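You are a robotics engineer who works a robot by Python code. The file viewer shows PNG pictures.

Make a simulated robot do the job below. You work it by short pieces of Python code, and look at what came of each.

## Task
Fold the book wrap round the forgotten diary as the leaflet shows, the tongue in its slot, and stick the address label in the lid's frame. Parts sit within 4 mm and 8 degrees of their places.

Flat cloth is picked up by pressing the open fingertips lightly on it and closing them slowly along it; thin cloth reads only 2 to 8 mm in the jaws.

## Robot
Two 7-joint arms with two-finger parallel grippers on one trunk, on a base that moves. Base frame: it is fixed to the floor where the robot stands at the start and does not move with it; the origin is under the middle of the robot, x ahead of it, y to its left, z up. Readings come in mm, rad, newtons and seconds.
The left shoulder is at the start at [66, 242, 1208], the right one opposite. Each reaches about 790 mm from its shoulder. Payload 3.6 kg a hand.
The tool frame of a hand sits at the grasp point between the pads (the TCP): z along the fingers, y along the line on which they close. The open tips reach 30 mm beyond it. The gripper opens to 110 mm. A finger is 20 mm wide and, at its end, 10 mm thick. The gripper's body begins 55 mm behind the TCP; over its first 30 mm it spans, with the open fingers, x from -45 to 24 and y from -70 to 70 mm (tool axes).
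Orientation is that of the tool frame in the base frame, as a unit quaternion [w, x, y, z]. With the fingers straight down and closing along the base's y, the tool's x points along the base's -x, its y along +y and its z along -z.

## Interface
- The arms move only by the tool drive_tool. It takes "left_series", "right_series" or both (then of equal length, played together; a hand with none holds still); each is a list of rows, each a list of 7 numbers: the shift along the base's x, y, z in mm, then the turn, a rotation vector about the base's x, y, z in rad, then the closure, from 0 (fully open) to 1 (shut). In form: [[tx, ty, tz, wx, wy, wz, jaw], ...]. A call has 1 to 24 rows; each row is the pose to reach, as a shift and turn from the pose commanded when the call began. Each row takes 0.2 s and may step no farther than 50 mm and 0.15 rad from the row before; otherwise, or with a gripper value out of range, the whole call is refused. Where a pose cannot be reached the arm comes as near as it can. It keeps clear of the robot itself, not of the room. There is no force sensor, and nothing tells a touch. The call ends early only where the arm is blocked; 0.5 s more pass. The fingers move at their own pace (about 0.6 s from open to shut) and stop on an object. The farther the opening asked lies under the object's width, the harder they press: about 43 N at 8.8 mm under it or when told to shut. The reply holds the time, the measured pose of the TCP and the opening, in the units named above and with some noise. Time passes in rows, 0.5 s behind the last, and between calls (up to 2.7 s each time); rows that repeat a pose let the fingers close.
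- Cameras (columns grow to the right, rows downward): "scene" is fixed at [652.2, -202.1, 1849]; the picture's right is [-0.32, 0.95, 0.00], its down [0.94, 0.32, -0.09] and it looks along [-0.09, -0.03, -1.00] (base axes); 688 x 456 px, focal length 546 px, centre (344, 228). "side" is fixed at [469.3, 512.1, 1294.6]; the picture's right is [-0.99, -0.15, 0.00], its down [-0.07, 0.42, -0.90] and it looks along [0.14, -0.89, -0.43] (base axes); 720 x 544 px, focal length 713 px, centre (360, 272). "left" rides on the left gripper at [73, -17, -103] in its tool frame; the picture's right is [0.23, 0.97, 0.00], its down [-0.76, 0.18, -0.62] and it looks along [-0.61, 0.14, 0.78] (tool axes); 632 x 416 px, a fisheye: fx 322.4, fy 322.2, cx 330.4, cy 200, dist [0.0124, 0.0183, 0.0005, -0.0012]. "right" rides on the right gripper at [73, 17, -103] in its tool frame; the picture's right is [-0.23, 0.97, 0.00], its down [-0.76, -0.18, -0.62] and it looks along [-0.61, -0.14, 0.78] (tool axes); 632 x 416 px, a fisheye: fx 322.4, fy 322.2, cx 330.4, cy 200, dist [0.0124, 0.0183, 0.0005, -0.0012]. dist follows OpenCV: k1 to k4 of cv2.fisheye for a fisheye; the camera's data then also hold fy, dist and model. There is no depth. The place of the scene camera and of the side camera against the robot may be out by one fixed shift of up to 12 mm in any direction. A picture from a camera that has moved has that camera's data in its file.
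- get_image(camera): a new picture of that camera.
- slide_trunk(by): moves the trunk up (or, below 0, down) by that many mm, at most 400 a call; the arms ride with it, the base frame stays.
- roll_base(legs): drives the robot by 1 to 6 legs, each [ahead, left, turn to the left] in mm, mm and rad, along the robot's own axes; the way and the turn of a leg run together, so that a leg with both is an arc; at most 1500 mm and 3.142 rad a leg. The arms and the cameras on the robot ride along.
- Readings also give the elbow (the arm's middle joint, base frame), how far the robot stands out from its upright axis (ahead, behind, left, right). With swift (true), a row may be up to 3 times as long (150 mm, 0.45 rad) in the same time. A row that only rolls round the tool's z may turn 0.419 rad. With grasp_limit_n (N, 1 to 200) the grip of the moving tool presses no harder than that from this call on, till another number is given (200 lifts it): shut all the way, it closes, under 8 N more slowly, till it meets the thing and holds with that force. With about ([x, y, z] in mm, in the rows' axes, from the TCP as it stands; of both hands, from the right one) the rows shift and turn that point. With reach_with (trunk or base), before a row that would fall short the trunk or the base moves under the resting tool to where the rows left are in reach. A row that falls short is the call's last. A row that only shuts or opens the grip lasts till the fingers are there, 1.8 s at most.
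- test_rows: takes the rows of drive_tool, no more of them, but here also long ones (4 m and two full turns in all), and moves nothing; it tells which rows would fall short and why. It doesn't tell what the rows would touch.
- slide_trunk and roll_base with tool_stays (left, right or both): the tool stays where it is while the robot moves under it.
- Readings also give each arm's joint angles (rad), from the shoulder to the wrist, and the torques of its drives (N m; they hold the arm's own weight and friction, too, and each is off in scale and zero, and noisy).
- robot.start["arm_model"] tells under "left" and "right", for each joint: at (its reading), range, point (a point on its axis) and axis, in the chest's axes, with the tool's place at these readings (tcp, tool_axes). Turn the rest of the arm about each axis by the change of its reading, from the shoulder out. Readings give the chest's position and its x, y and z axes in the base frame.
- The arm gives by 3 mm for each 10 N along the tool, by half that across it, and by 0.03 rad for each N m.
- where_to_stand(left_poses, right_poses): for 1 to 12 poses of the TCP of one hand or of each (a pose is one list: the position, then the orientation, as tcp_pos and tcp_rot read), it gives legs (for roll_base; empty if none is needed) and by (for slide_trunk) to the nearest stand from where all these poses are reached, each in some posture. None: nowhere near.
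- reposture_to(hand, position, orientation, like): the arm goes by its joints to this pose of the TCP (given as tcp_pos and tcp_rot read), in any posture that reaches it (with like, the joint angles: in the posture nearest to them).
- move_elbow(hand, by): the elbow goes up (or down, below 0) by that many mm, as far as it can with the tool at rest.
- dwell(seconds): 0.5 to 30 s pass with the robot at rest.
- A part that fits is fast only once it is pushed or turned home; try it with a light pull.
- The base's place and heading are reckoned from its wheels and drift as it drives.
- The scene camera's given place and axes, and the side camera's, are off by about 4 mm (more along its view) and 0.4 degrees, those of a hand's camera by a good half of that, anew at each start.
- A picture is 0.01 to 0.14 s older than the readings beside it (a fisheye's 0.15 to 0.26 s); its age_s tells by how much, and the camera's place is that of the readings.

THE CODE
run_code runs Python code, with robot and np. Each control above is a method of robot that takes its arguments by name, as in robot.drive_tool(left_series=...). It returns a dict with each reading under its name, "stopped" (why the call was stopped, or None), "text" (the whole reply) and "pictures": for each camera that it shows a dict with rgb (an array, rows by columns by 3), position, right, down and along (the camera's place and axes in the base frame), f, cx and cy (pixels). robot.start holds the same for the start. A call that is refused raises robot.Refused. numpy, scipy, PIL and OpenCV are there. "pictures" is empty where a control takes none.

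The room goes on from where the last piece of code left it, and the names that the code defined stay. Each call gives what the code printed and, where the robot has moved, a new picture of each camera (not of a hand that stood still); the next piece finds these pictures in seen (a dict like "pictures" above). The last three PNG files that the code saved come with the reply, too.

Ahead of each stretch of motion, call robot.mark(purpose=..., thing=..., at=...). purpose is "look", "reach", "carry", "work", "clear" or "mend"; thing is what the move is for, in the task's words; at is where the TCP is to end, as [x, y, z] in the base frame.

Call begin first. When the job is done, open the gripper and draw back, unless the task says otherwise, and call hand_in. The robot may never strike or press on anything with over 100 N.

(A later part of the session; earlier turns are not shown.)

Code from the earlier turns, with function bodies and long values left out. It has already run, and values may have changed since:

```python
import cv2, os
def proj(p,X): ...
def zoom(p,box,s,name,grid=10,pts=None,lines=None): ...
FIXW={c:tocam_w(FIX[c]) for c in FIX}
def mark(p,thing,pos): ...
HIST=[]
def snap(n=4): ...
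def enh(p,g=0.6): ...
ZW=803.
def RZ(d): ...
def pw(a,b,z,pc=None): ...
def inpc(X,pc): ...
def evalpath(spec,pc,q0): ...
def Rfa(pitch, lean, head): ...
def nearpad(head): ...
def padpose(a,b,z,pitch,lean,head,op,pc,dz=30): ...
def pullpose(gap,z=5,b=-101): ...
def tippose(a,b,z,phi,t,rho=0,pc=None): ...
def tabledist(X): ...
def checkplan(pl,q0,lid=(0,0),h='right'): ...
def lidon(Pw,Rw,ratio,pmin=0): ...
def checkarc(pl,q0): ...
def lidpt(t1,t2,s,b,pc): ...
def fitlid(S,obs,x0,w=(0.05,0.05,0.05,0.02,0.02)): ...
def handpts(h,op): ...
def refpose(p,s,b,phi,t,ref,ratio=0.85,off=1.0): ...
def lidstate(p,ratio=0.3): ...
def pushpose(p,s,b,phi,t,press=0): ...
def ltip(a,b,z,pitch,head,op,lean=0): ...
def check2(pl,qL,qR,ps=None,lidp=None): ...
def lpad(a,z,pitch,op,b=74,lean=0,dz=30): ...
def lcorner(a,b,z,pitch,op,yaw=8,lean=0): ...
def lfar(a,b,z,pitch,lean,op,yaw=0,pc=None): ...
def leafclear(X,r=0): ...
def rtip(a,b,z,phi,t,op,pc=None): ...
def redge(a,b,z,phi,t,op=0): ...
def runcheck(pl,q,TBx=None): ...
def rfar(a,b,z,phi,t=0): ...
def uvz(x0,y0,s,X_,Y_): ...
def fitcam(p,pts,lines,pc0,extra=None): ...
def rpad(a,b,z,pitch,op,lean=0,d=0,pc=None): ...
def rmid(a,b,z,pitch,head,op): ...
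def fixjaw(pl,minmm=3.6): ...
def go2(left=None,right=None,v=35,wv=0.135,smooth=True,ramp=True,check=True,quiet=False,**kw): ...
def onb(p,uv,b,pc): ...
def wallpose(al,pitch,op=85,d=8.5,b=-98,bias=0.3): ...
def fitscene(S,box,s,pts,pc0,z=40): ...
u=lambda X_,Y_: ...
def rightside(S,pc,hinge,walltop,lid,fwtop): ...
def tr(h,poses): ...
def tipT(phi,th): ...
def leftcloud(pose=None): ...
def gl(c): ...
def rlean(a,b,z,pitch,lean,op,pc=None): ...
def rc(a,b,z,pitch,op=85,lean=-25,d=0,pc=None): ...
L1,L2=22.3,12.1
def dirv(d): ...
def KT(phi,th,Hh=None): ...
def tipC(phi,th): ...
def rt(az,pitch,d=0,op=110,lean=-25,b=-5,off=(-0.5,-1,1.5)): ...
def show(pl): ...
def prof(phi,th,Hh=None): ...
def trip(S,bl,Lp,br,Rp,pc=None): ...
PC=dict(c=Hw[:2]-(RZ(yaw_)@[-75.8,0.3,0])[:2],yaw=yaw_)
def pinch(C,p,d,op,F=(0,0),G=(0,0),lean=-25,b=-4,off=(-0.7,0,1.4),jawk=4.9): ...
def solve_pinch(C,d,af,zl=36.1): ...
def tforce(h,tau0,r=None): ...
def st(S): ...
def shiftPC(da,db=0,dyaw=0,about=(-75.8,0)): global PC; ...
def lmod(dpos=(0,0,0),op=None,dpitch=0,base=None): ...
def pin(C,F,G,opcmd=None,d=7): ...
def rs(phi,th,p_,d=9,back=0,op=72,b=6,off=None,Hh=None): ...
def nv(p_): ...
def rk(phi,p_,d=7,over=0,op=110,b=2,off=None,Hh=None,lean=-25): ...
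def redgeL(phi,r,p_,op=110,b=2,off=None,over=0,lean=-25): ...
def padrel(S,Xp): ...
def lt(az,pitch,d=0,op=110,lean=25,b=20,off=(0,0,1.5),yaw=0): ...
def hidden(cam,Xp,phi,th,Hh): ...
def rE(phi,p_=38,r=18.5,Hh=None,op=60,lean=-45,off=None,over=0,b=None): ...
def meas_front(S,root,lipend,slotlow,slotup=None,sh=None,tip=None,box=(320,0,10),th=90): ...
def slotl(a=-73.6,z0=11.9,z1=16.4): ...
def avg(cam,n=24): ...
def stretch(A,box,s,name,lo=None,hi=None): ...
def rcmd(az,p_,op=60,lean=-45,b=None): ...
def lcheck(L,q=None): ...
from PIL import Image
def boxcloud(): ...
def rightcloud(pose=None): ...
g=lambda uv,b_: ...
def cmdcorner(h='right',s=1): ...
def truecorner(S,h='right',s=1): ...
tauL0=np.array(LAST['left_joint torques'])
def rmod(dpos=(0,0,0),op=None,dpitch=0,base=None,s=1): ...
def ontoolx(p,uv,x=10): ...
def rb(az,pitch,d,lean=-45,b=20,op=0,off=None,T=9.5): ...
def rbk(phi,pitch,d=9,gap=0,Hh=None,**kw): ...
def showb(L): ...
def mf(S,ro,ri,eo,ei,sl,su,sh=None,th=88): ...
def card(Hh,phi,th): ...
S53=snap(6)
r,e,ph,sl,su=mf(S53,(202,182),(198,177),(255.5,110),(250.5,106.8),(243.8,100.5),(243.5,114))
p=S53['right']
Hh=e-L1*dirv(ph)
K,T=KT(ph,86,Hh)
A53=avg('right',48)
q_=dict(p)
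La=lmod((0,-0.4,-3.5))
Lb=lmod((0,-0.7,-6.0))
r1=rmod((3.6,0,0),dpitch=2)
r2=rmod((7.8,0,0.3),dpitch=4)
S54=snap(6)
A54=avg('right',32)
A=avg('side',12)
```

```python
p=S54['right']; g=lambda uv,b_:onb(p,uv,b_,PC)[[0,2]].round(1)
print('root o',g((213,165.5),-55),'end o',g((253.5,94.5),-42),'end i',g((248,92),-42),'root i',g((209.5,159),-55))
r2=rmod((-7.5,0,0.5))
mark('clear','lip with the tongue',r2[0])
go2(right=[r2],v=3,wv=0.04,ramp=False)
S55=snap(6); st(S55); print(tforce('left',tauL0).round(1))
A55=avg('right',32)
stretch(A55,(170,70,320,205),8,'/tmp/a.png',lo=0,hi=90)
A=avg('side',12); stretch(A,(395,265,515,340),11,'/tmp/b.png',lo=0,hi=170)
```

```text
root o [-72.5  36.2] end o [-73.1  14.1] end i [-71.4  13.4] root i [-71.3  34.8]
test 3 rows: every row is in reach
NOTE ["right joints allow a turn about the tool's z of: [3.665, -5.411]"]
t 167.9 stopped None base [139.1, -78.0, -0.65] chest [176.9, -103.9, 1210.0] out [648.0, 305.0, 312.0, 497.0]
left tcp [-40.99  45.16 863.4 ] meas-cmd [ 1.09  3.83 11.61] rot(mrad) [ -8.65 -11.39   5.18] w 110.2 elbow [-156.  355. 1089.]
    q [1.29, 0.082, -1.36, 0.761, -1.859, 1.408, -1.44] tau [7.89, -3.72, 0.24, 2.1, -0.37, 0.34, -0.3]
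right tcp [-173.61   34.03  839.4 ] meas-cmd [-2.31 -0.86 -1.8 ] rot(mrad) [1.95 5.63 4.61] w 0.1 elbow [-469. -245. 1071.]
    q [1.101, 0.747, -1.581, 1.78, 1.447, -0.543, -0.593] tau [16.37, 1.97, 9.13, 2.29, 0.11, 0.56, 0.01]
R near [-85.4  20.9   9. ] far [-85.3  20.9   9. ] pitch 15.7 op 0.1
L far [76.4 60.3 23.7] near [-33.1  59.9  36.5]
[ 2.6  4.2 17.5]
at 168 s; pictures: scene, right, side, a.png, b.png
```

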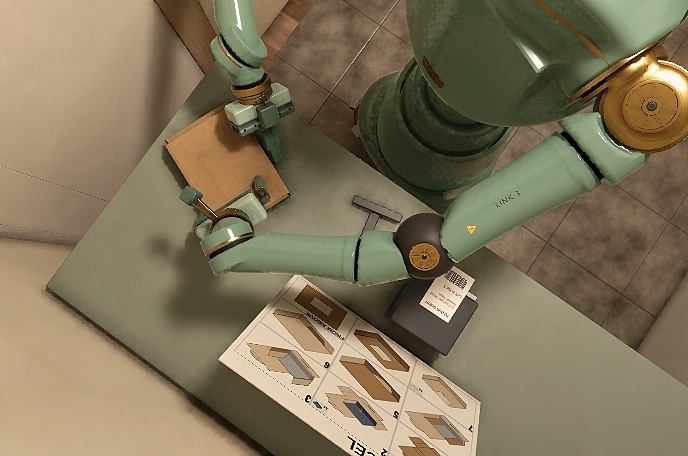

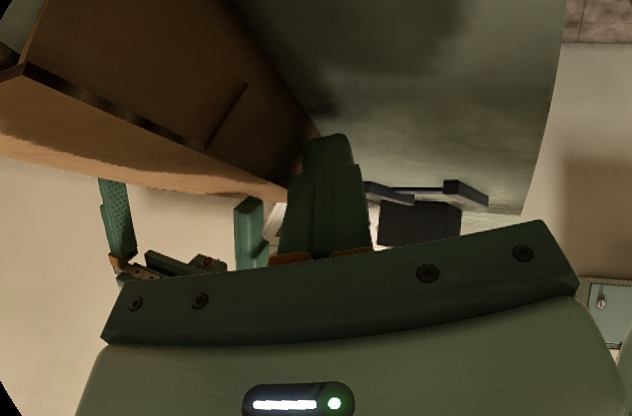

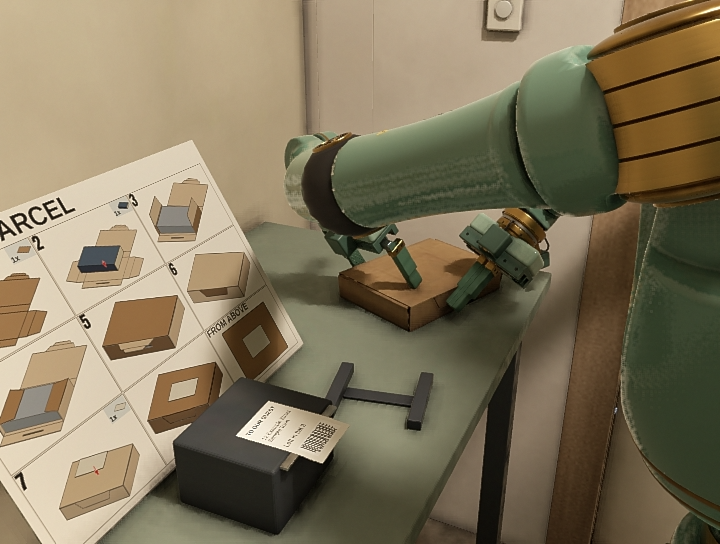

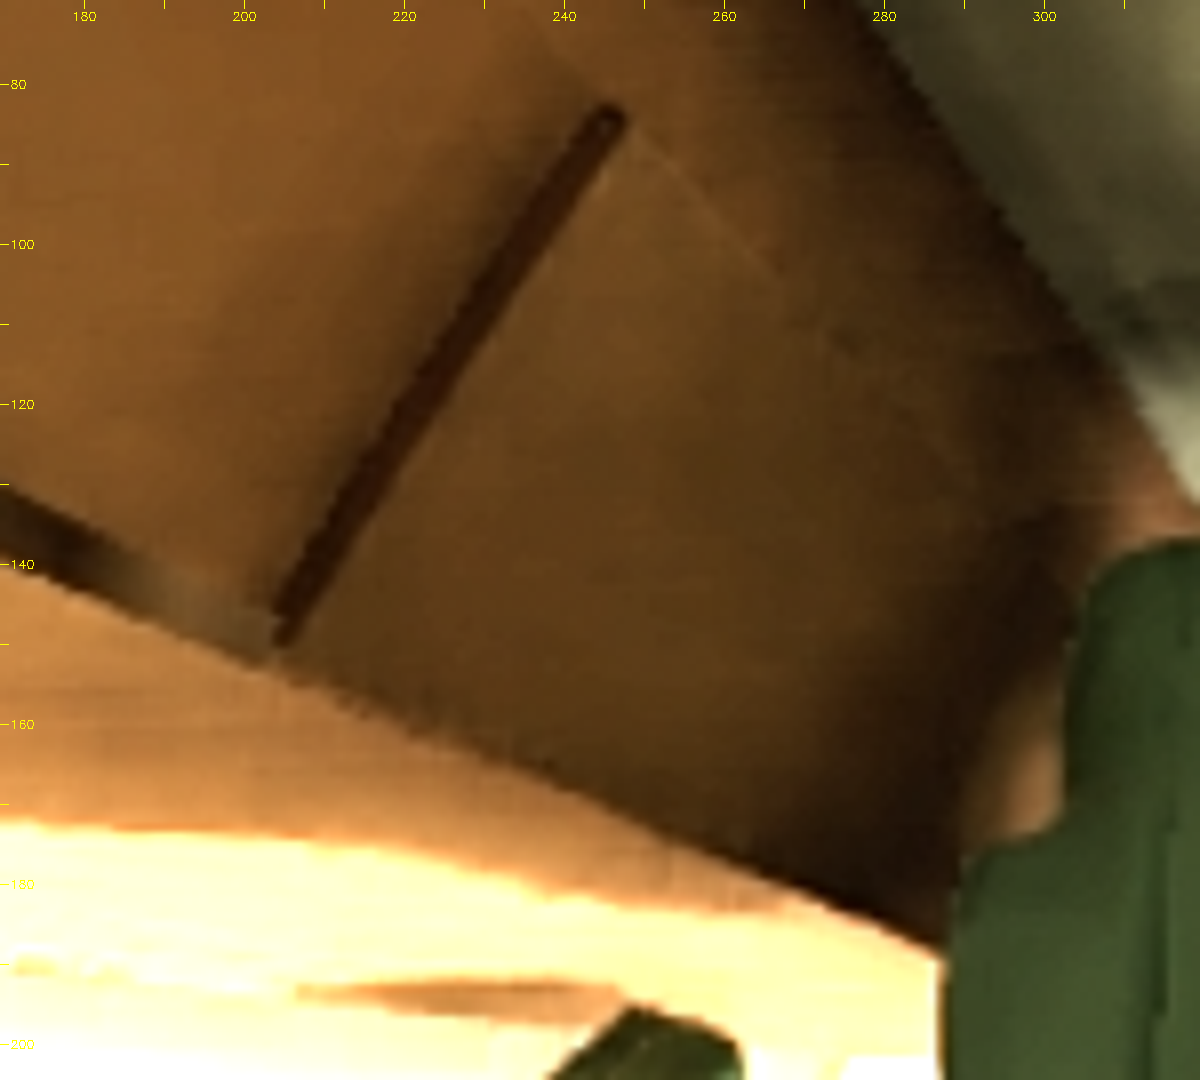

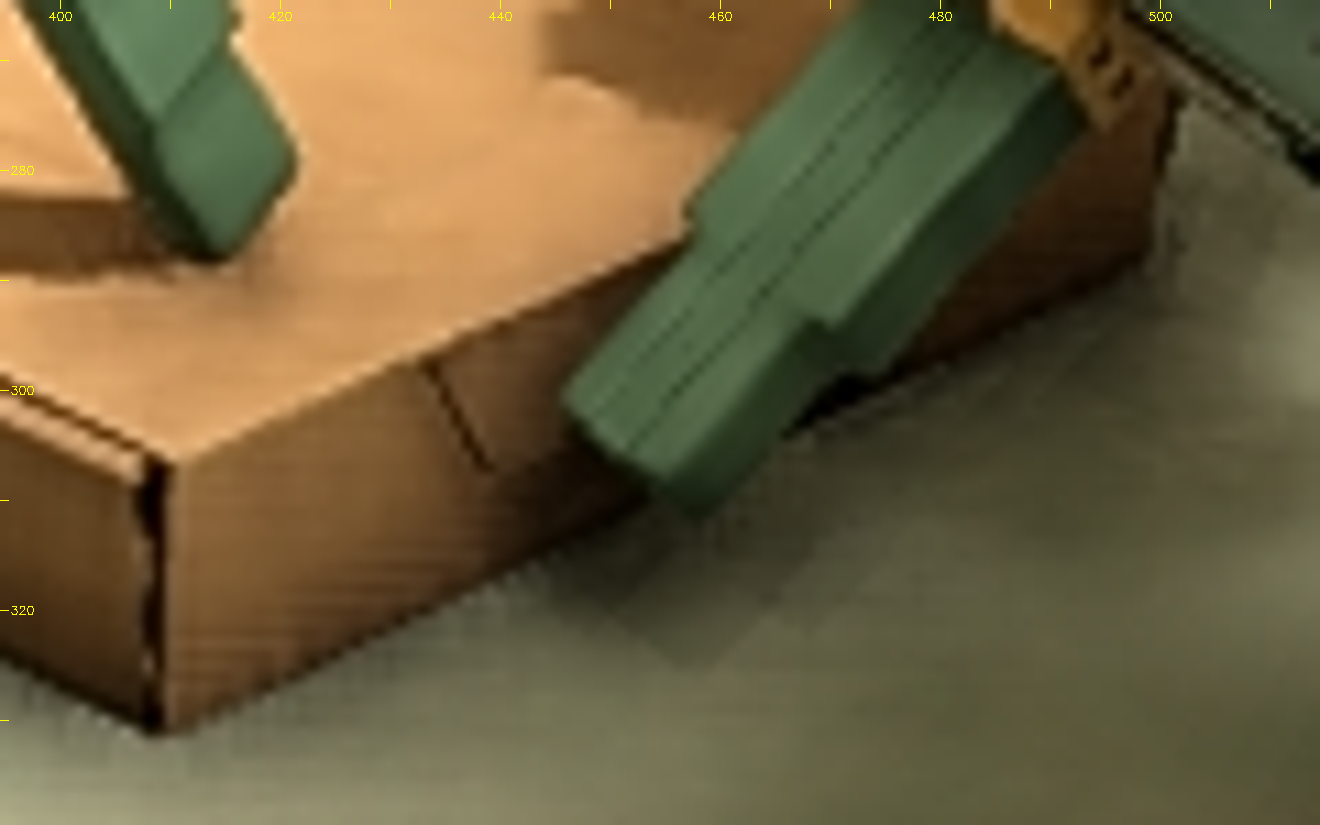

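```python
As=avg('scene',48); As55=As
stretch(As,(155,95,245,165),14,'/tmp/a.png')
stretch(As,(240,165,300,225),18,'/tmp/b.png')
A55=avg('right',32); stretch(A55,(0,0,120,130),9,'/tmp/c.png',lo=0,hi=130)
```

```text
at 168 s; pictures: a.png, b.png, c.png
```

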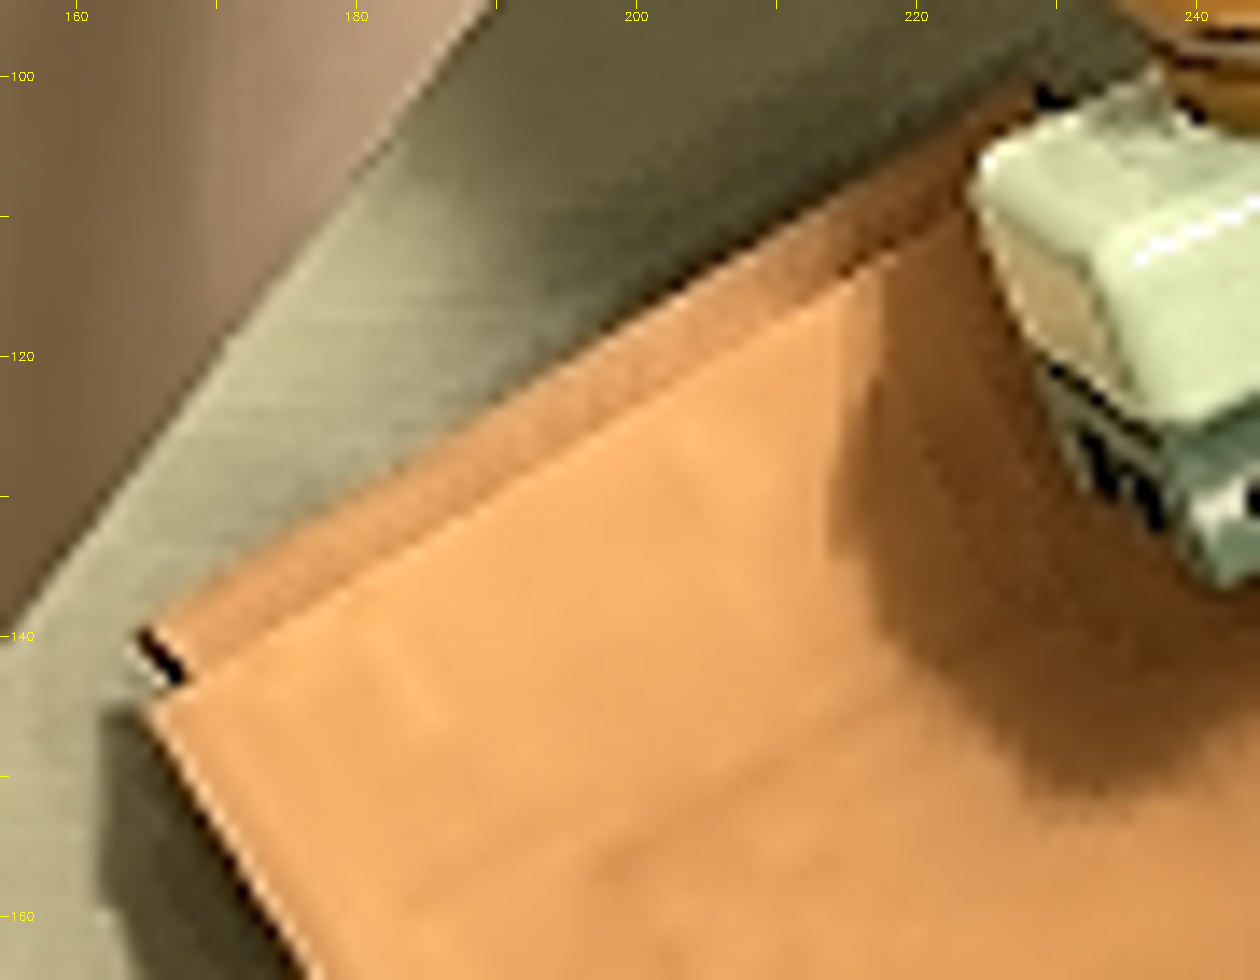

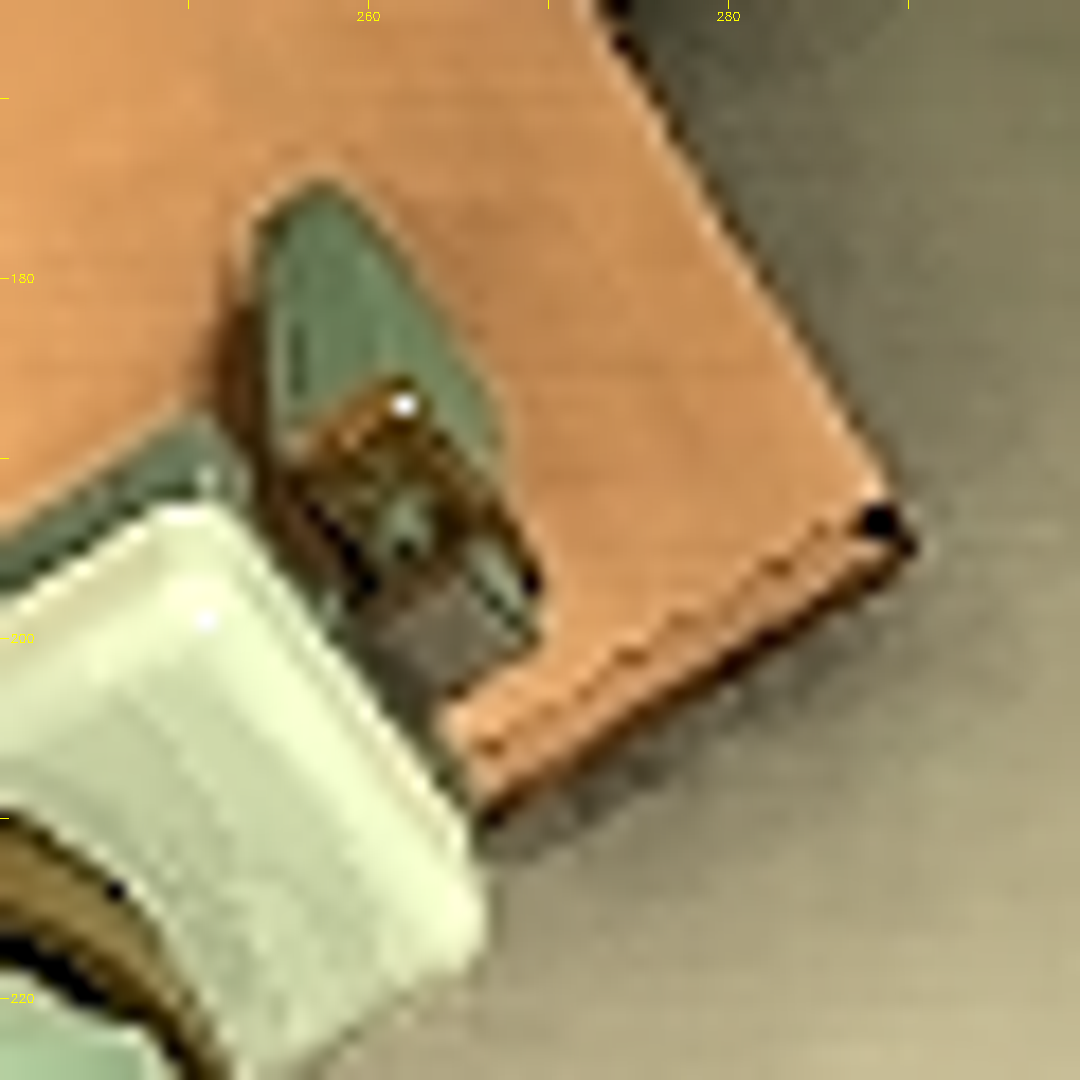

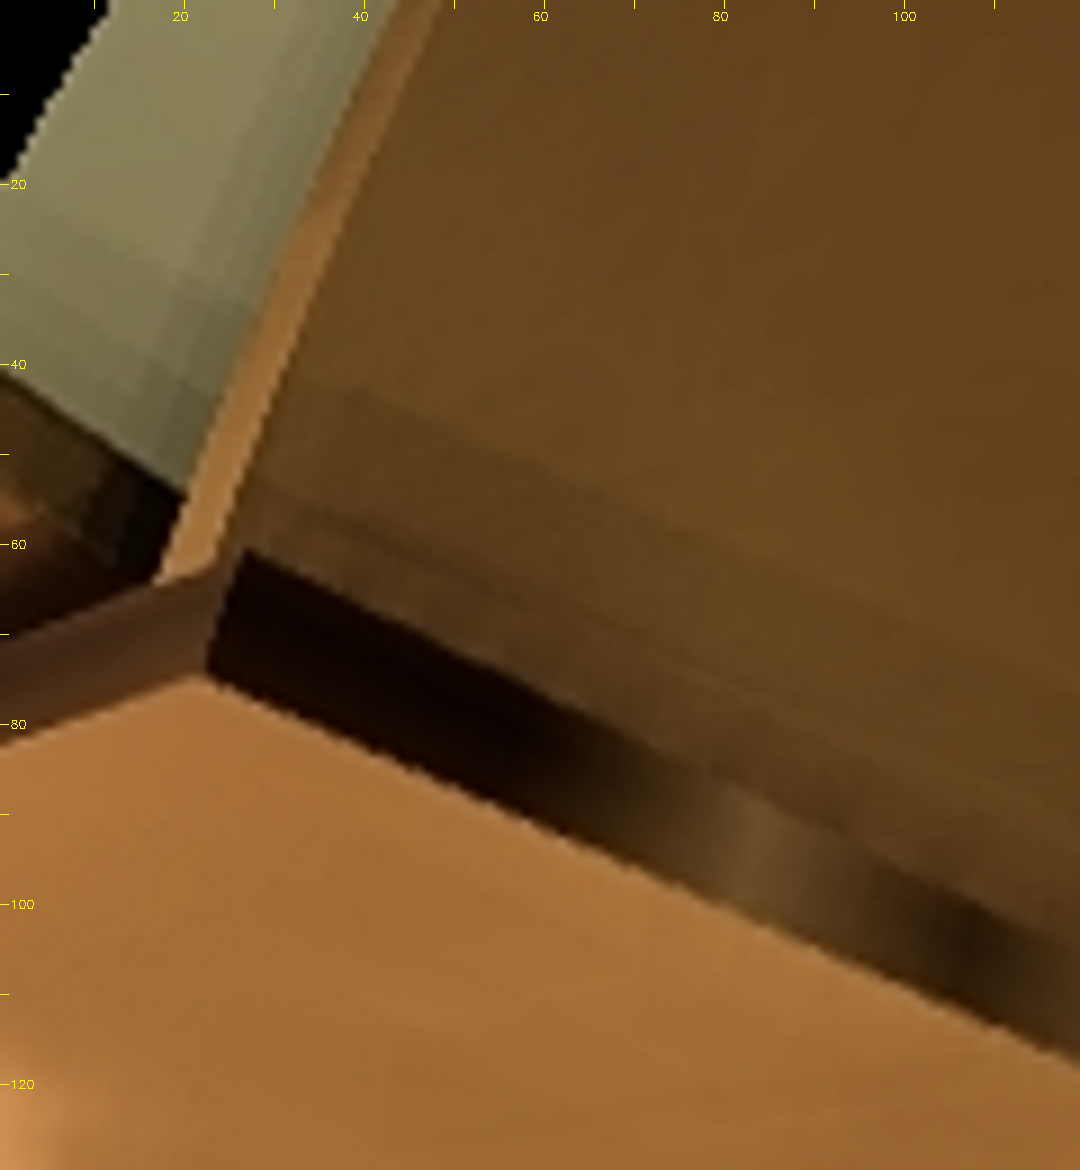

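```python
print(len(HIST))
def sheet(idx,cam,box,s,name,nc=6):
    ims=[]
    for i in idx:
        im=np.array(Image.fromarray(HIST[i][cam]['rgb']).crop(box).resize((int((box[2]-box[0])*s),int((box[3]-box[1])*s)),Image.LANCZOS)).copy()
        cv2.putText(im,str(i),(4,16),0,.6,(255,255,0),2); ims.append(im)
    while len(ims)%nc: ims.append(0*ims[0])
    Image.fromarray(np.vstack([np.hstack(ims[k:k+nc]) for k in range(0,len(ims),nc)])).save(name)
sheet(range(0,24),'side',(220,150,540,390),0.95,'/tmp/a.png',nc=5)
sheet(range(24,min(48,len(HIST))),'side',(220,150,540,390),0.95,'/tmp/b.png',nc=5)
```

```text
89
at 168 s; pictures: a.png, b.png
```

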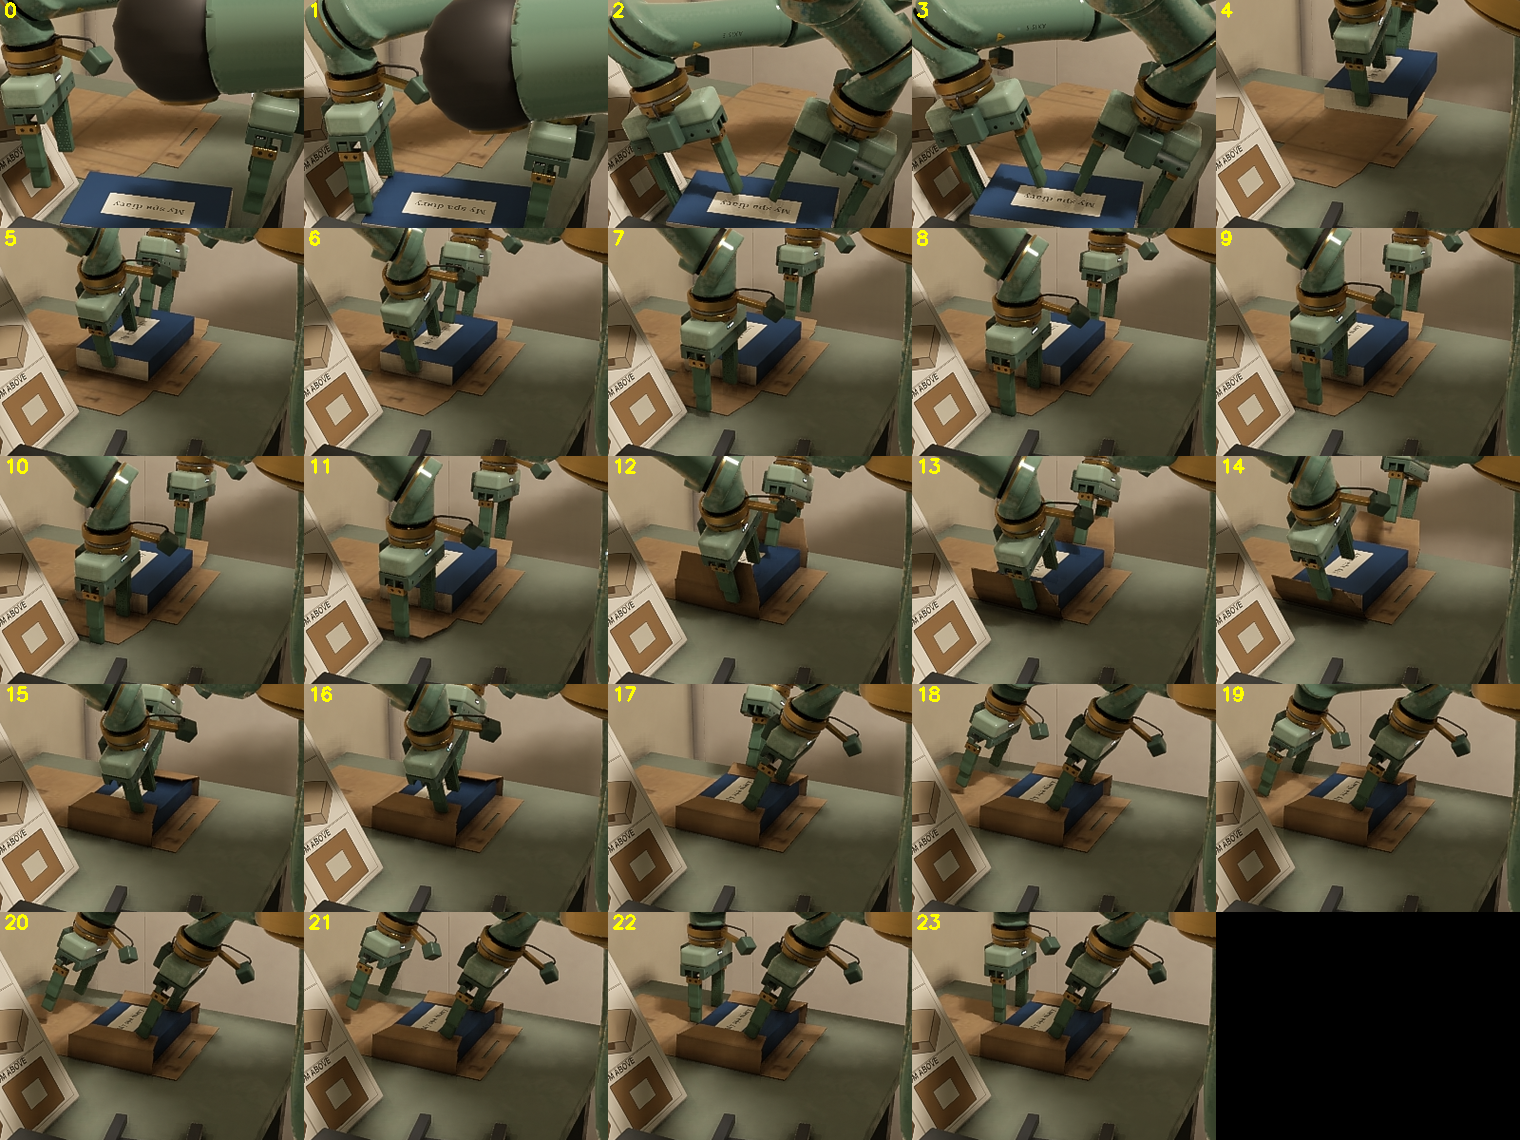

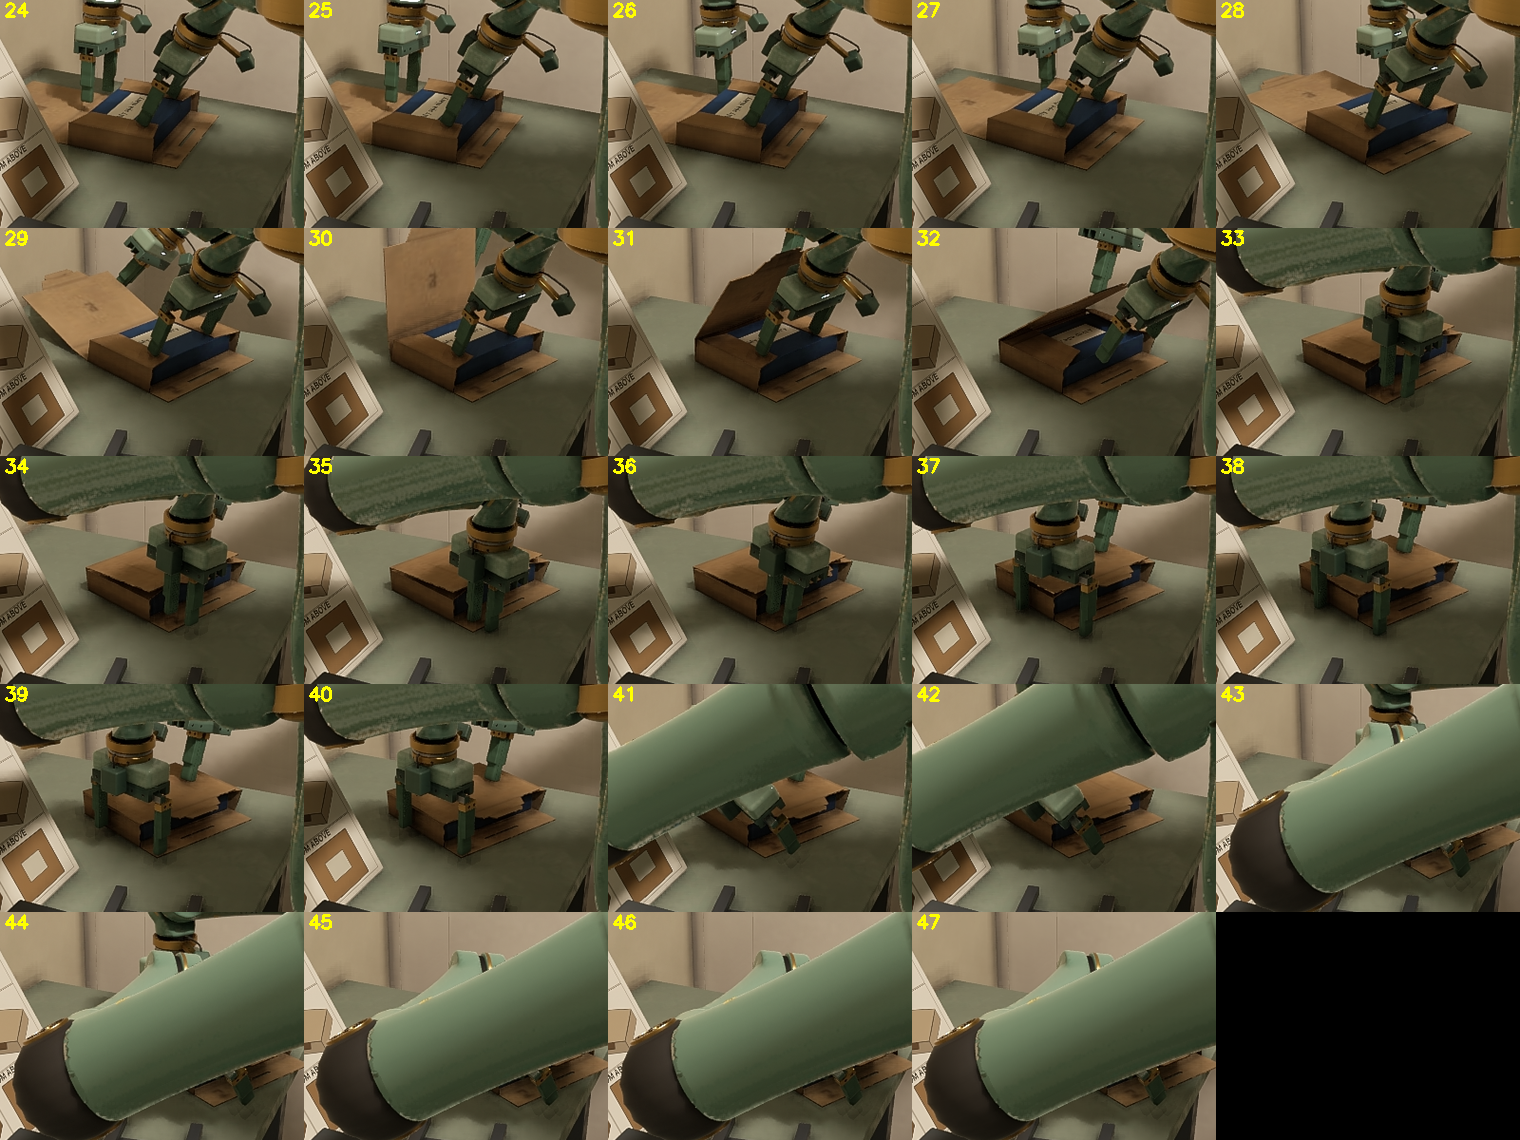

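```python
sheet(range(30,54),'scene',(140,70,310,240),1.5,'/tmp/a.png',nc=6)
sheet(range(54,89,2),'scene',(140,70,310,240),1.5,'/tmp/b.png',nc=6)
for i in range(33,62):
    S=HIST[i]; P_,R_=S['right']['hp']; print(i,'R tip',inpc(P_+R_@[0,0,30],PC)[0].round(0),'op %.0f'%S['right']['wd'],end=' | ')
    P_,R_=S['left']['hp']; print('L tip',inpc(P_+R_@[0,0,30],PC)[0].round(0),'op %.0f'%S['left']['wd'])
```

```text
33 R tip [ 46. -40.  45.] op 0 | L tip [-68.  92.  11.] op 30
34 R tip [ 46. -40.  45.] op 0 | L tip [-68.  92.  11.] op 30
35 R tip [ 46. -40.  45.] op 0 | L tip [-64.  93.  -2.] op 24
36 R tip [ 48. -40.  43.] op 0 | L tip [-53.  93.   7.] op 24
37 R tip [ 48. -38.  42.] op 0 | L tip [-21. 127.   0.] op 110
38 R tip [ 47. -38.  41.] op 0 | L tip [ -5. 130.  -3.] op 110
39 R tip [ 48. -40.  40.] op 0 | L tip [  3. 128.   9.] op 110
40 R tip [ 48. -40.  40.] op 0 | L tip [  3. 128.   9.] op 110
41 R tip [ 48. -40.  40.] op 0 | L tip [-29.  97.  30.] op 110
42 R tip [139.  17.  12.] op 109 | L tip [-28.  96.  31.] op 110
43 R tip [41. -2. 12.] op 109 | L tip [-126.   78.   31.] op 110
44 R tip [43. -2. 12.] op 109 | L tip [-125.   78.   31.] op 110
45 R tip [ -67. -108.   23.] op 0 | L tip [-124.   78.   30.] op 110
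46 R tip [ -65. -105.   23.] op 0 | L tip [-124.   79.   30.] op 110
47 R tip [ -65. -105.   23.] op 0 | L tip [-124.   79.   30.] op 110
48 R tip [-174.  -80.  -15.] op 0 | L tip [-124.   79.   30.] op 110
49 R tip [-142.  -76.   19.] op 0 | L tip [-123.   79.   31.] op 110
50 R tip [-142.  -76.   19.] op 0 | L tip [-123.   79.   31.] op 110
51 R tip [-117.  -95.   17.] op 85 | L tip [-124.   78.   29.] op 110
52 R tip [-112.  -96.   32.] op 86 | L tip [-122.   77.   30.] op 110
53 R tip [-83. -91.  40.] op 85 | L tip [-122.   77.   29.] op 110
54 R tip [-83. -91.  40.] op 85 | L tip [-122.   77.   29.] op 110
55 R tip [-84. -90.  40.] op 85 | L tip [-96.  74.  35.] op 51
56 R tip [-82. -91.  39.] op 85 | L tip [-90.  75.  37.] op 44
57 R tip [-82. -91.  39.] op 85 | L tip [-90.  75.  37.] op 44
58 R tip [-82. -91.  39.] op 85 | L tip [-90.  75.  37.] op 44
59 R tip [77. 75. 10.] op 0 | L tip [-90.  75.  37.] op 44
60 R tip [68. 87. 10.] op 0 | L tip [-83.  74.  41.] op 27
61 R tip [67. 87. 10.] op 0 | L tip [-81.  73.  34.] op 27
at 168 s; pictures: a.png, b.png
```

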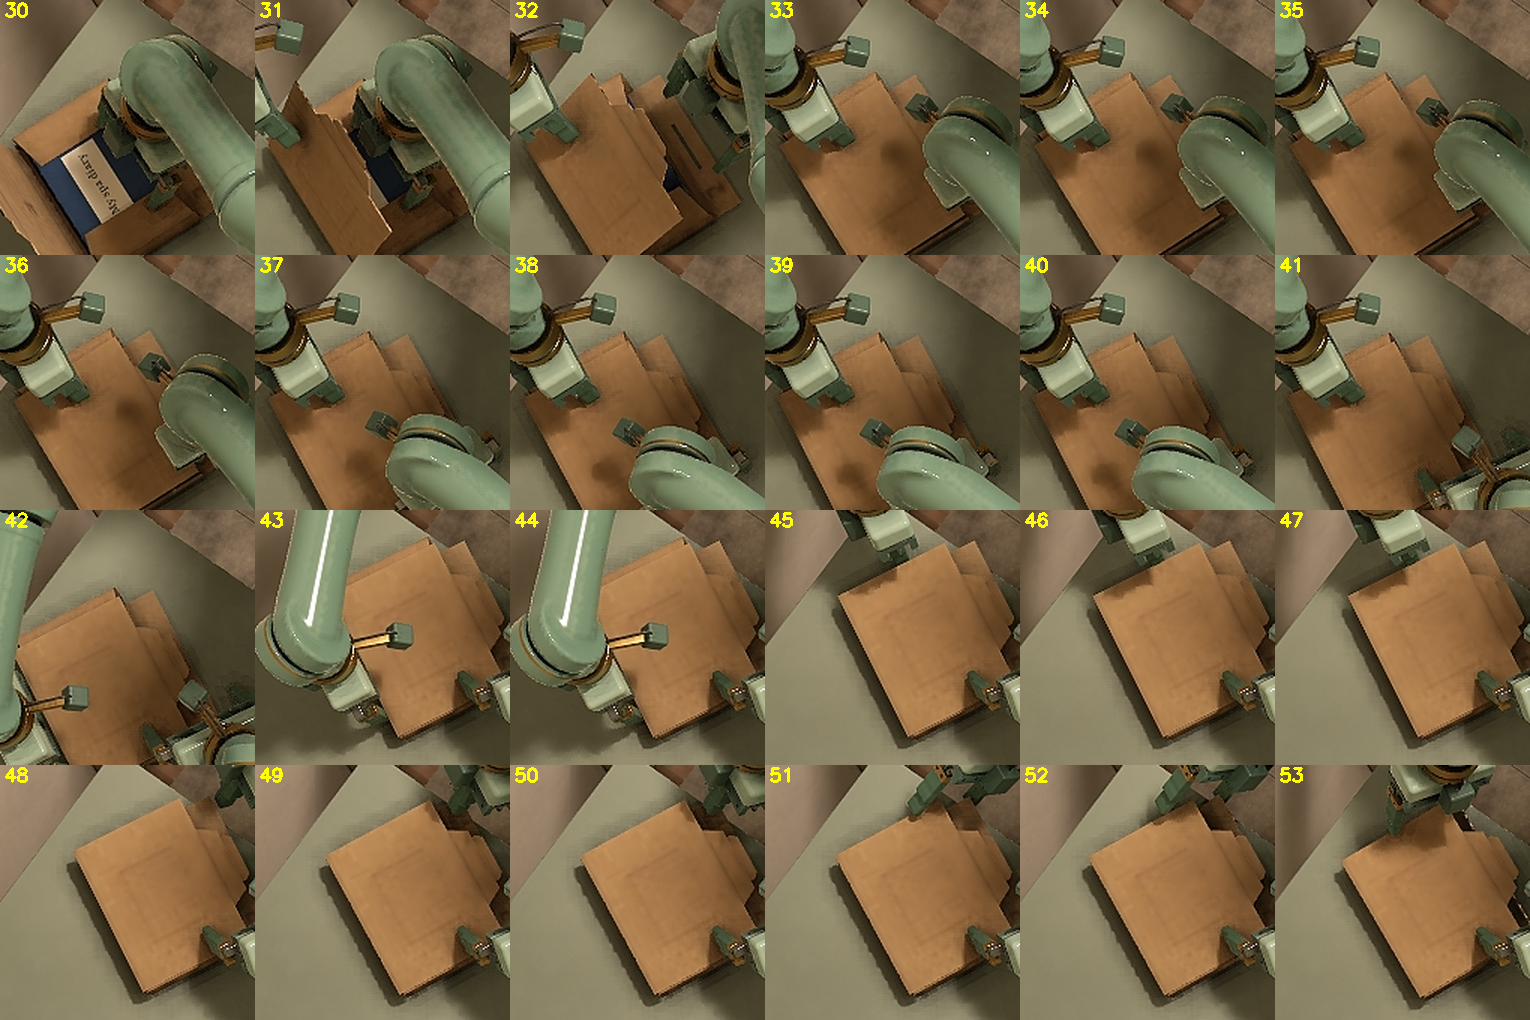

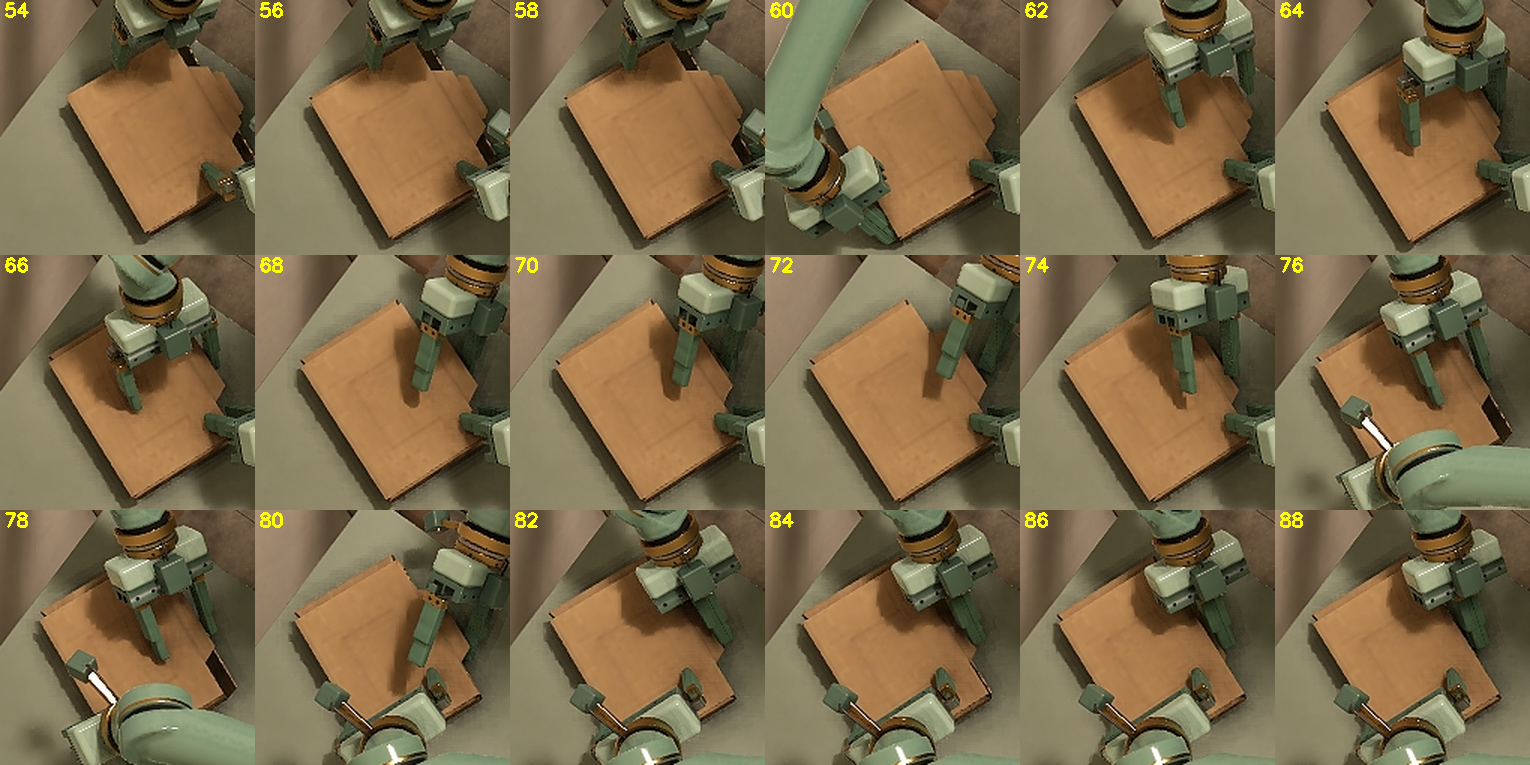

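```python
from scipy.ndimage import map_coordinates
def rect(img,pc,a0,a1,b0,b1,z=40,res=0.5,cam=None):
    aa=np.arange(a0,a1,res); bb_=np.arange(b0,b1,res); A_,B_=np.meshgrid(aa,bb_,indexing='ij')
    X=(RZ(pc['yaw'])@np.stack([A_.ravel(),B_.ravel(),0*A_.ravel()])).T+[pc['c'][0],pc['c'][1],ZW+z]
    uv=proj(cam or FIXW['scene'],X)
    return np.stack([map_coordinates(img[...,c].astype(float),[uv[:,1],uv[:,0]],order=3,mode='nearest').reshape(A_.shape) for c in range(3)],-1)
ims=[]
for i in list(range(42,89)):
    im=np.clip(rect(HIST[i]['scene']['rgb'],PC,-20,90,-135,-75,res=0.5)*1.15,0,255).astype('uint8').copy(); cv2.putText(im,str(i),(4,16),0,.6,(255,255,0),2); ims.append(im)
while len(ims)%12: ims.append(0*ims[0])
Image.fromarray(np.vstack([np.hstack(ims[k:k+12]) for k in range(0,len(ims),12)])).save('/tmp/a.png')
zoom(enh(HIST[46]['right']),(0,0,632,416),2,'/tmp/b.png')
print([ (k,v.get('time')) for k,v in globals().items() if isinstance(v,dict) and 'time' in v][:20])
```

```text
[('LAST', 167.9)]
at 168 s; pictures: a.png, b.png
```

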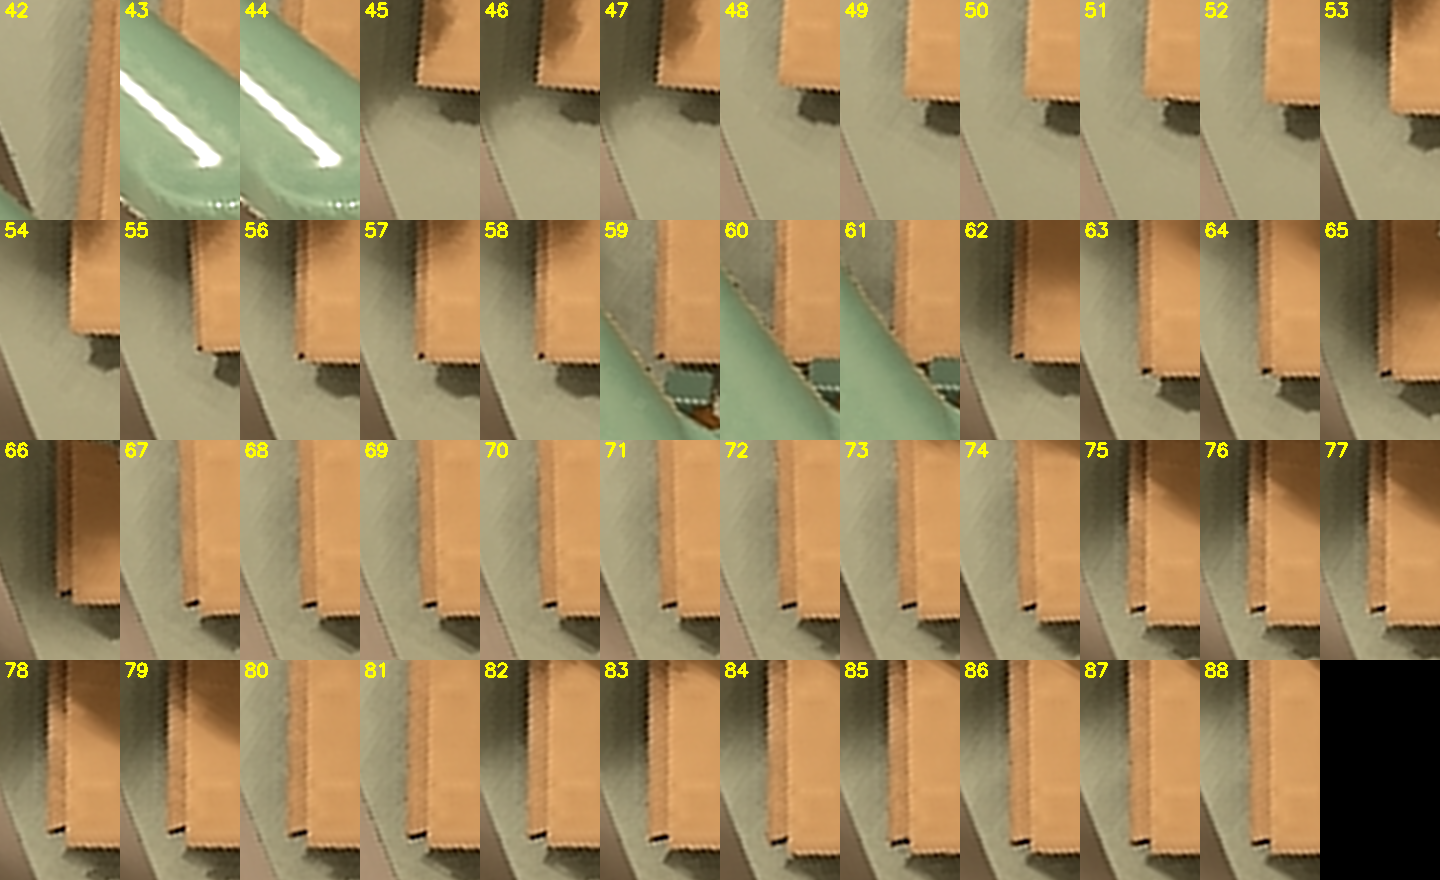

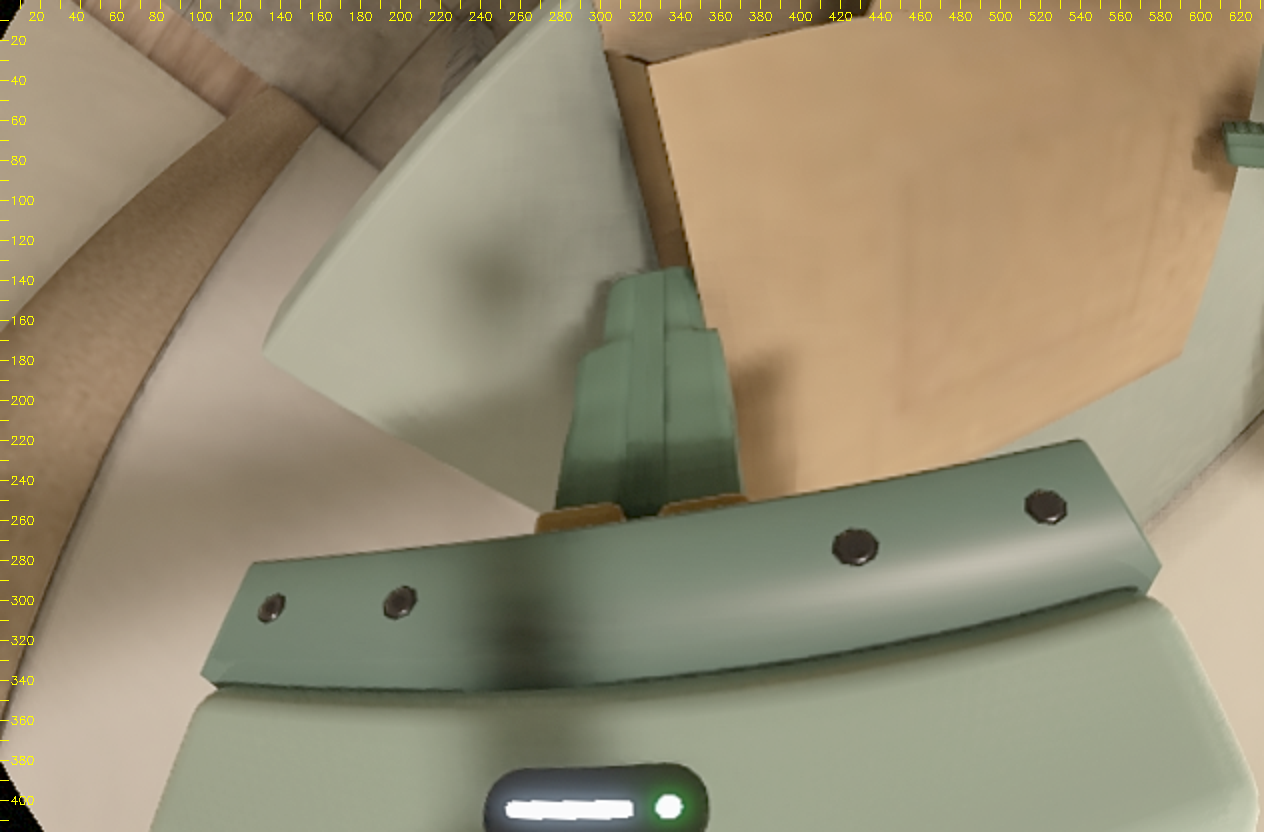

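```python
p=S55['right']
for nm,pts in [('outer',[(48.5,0),(36.5,27),(23.5,61)]),('inner',[(43,0),(29.5,31),(17,63)])]:
    X=np.array([onb(p,uv,-99.3,PC) for uv in pts]); print(nm,X.round(1).tolist(),'lean out deg %.1f'%np.degrees(np.arctan2(X[0,0]-X[-1,0],X[-1,2]-X[0,2])))
for b_ in (-104,-106,-108): print('side wall front edge',b_,onb(p,(0,41),b_,PC).round(1),onb(p,(20,54.5),b_,PC).round(1))
A=avg('side',32); q_=dict(S55['side']); q_['rgb']=(np.clip(A/170,0,1)*255).astype('uint8')
V=lambda a,b:[pw(a,b,-1),pw(a,b,39)]
zoom(q_,(330,260,430,340),13,'/tmp/a.png',lines=[V(-76,101),V(-66,101),V(80,101),V(70,101)])
```

```text
outer [[-70.0, -99.3, 24.8], [-69.9, -99.3, 29.1], [-69.9, -99.3, 34.1]] lean out deg -0.4
inner [[-68.0, -99.3, 24.2], [-68.0, -99.3, 29.3], [-67.9, -99.3, 34.0]] lean out deg -0.9
side wall front edge -104 [ -71.5 -104.    33.7] [ -79.6 -104.    37. ]
side wall front edge -106 [ -77.7 -106.    36. ] [ -84.6 -106.    38.8]
side wall front edge -108 [ -83.9 -108.    38.2] [ -89.6 -108.    40.6]
at 168 s; pictures: a.png
```

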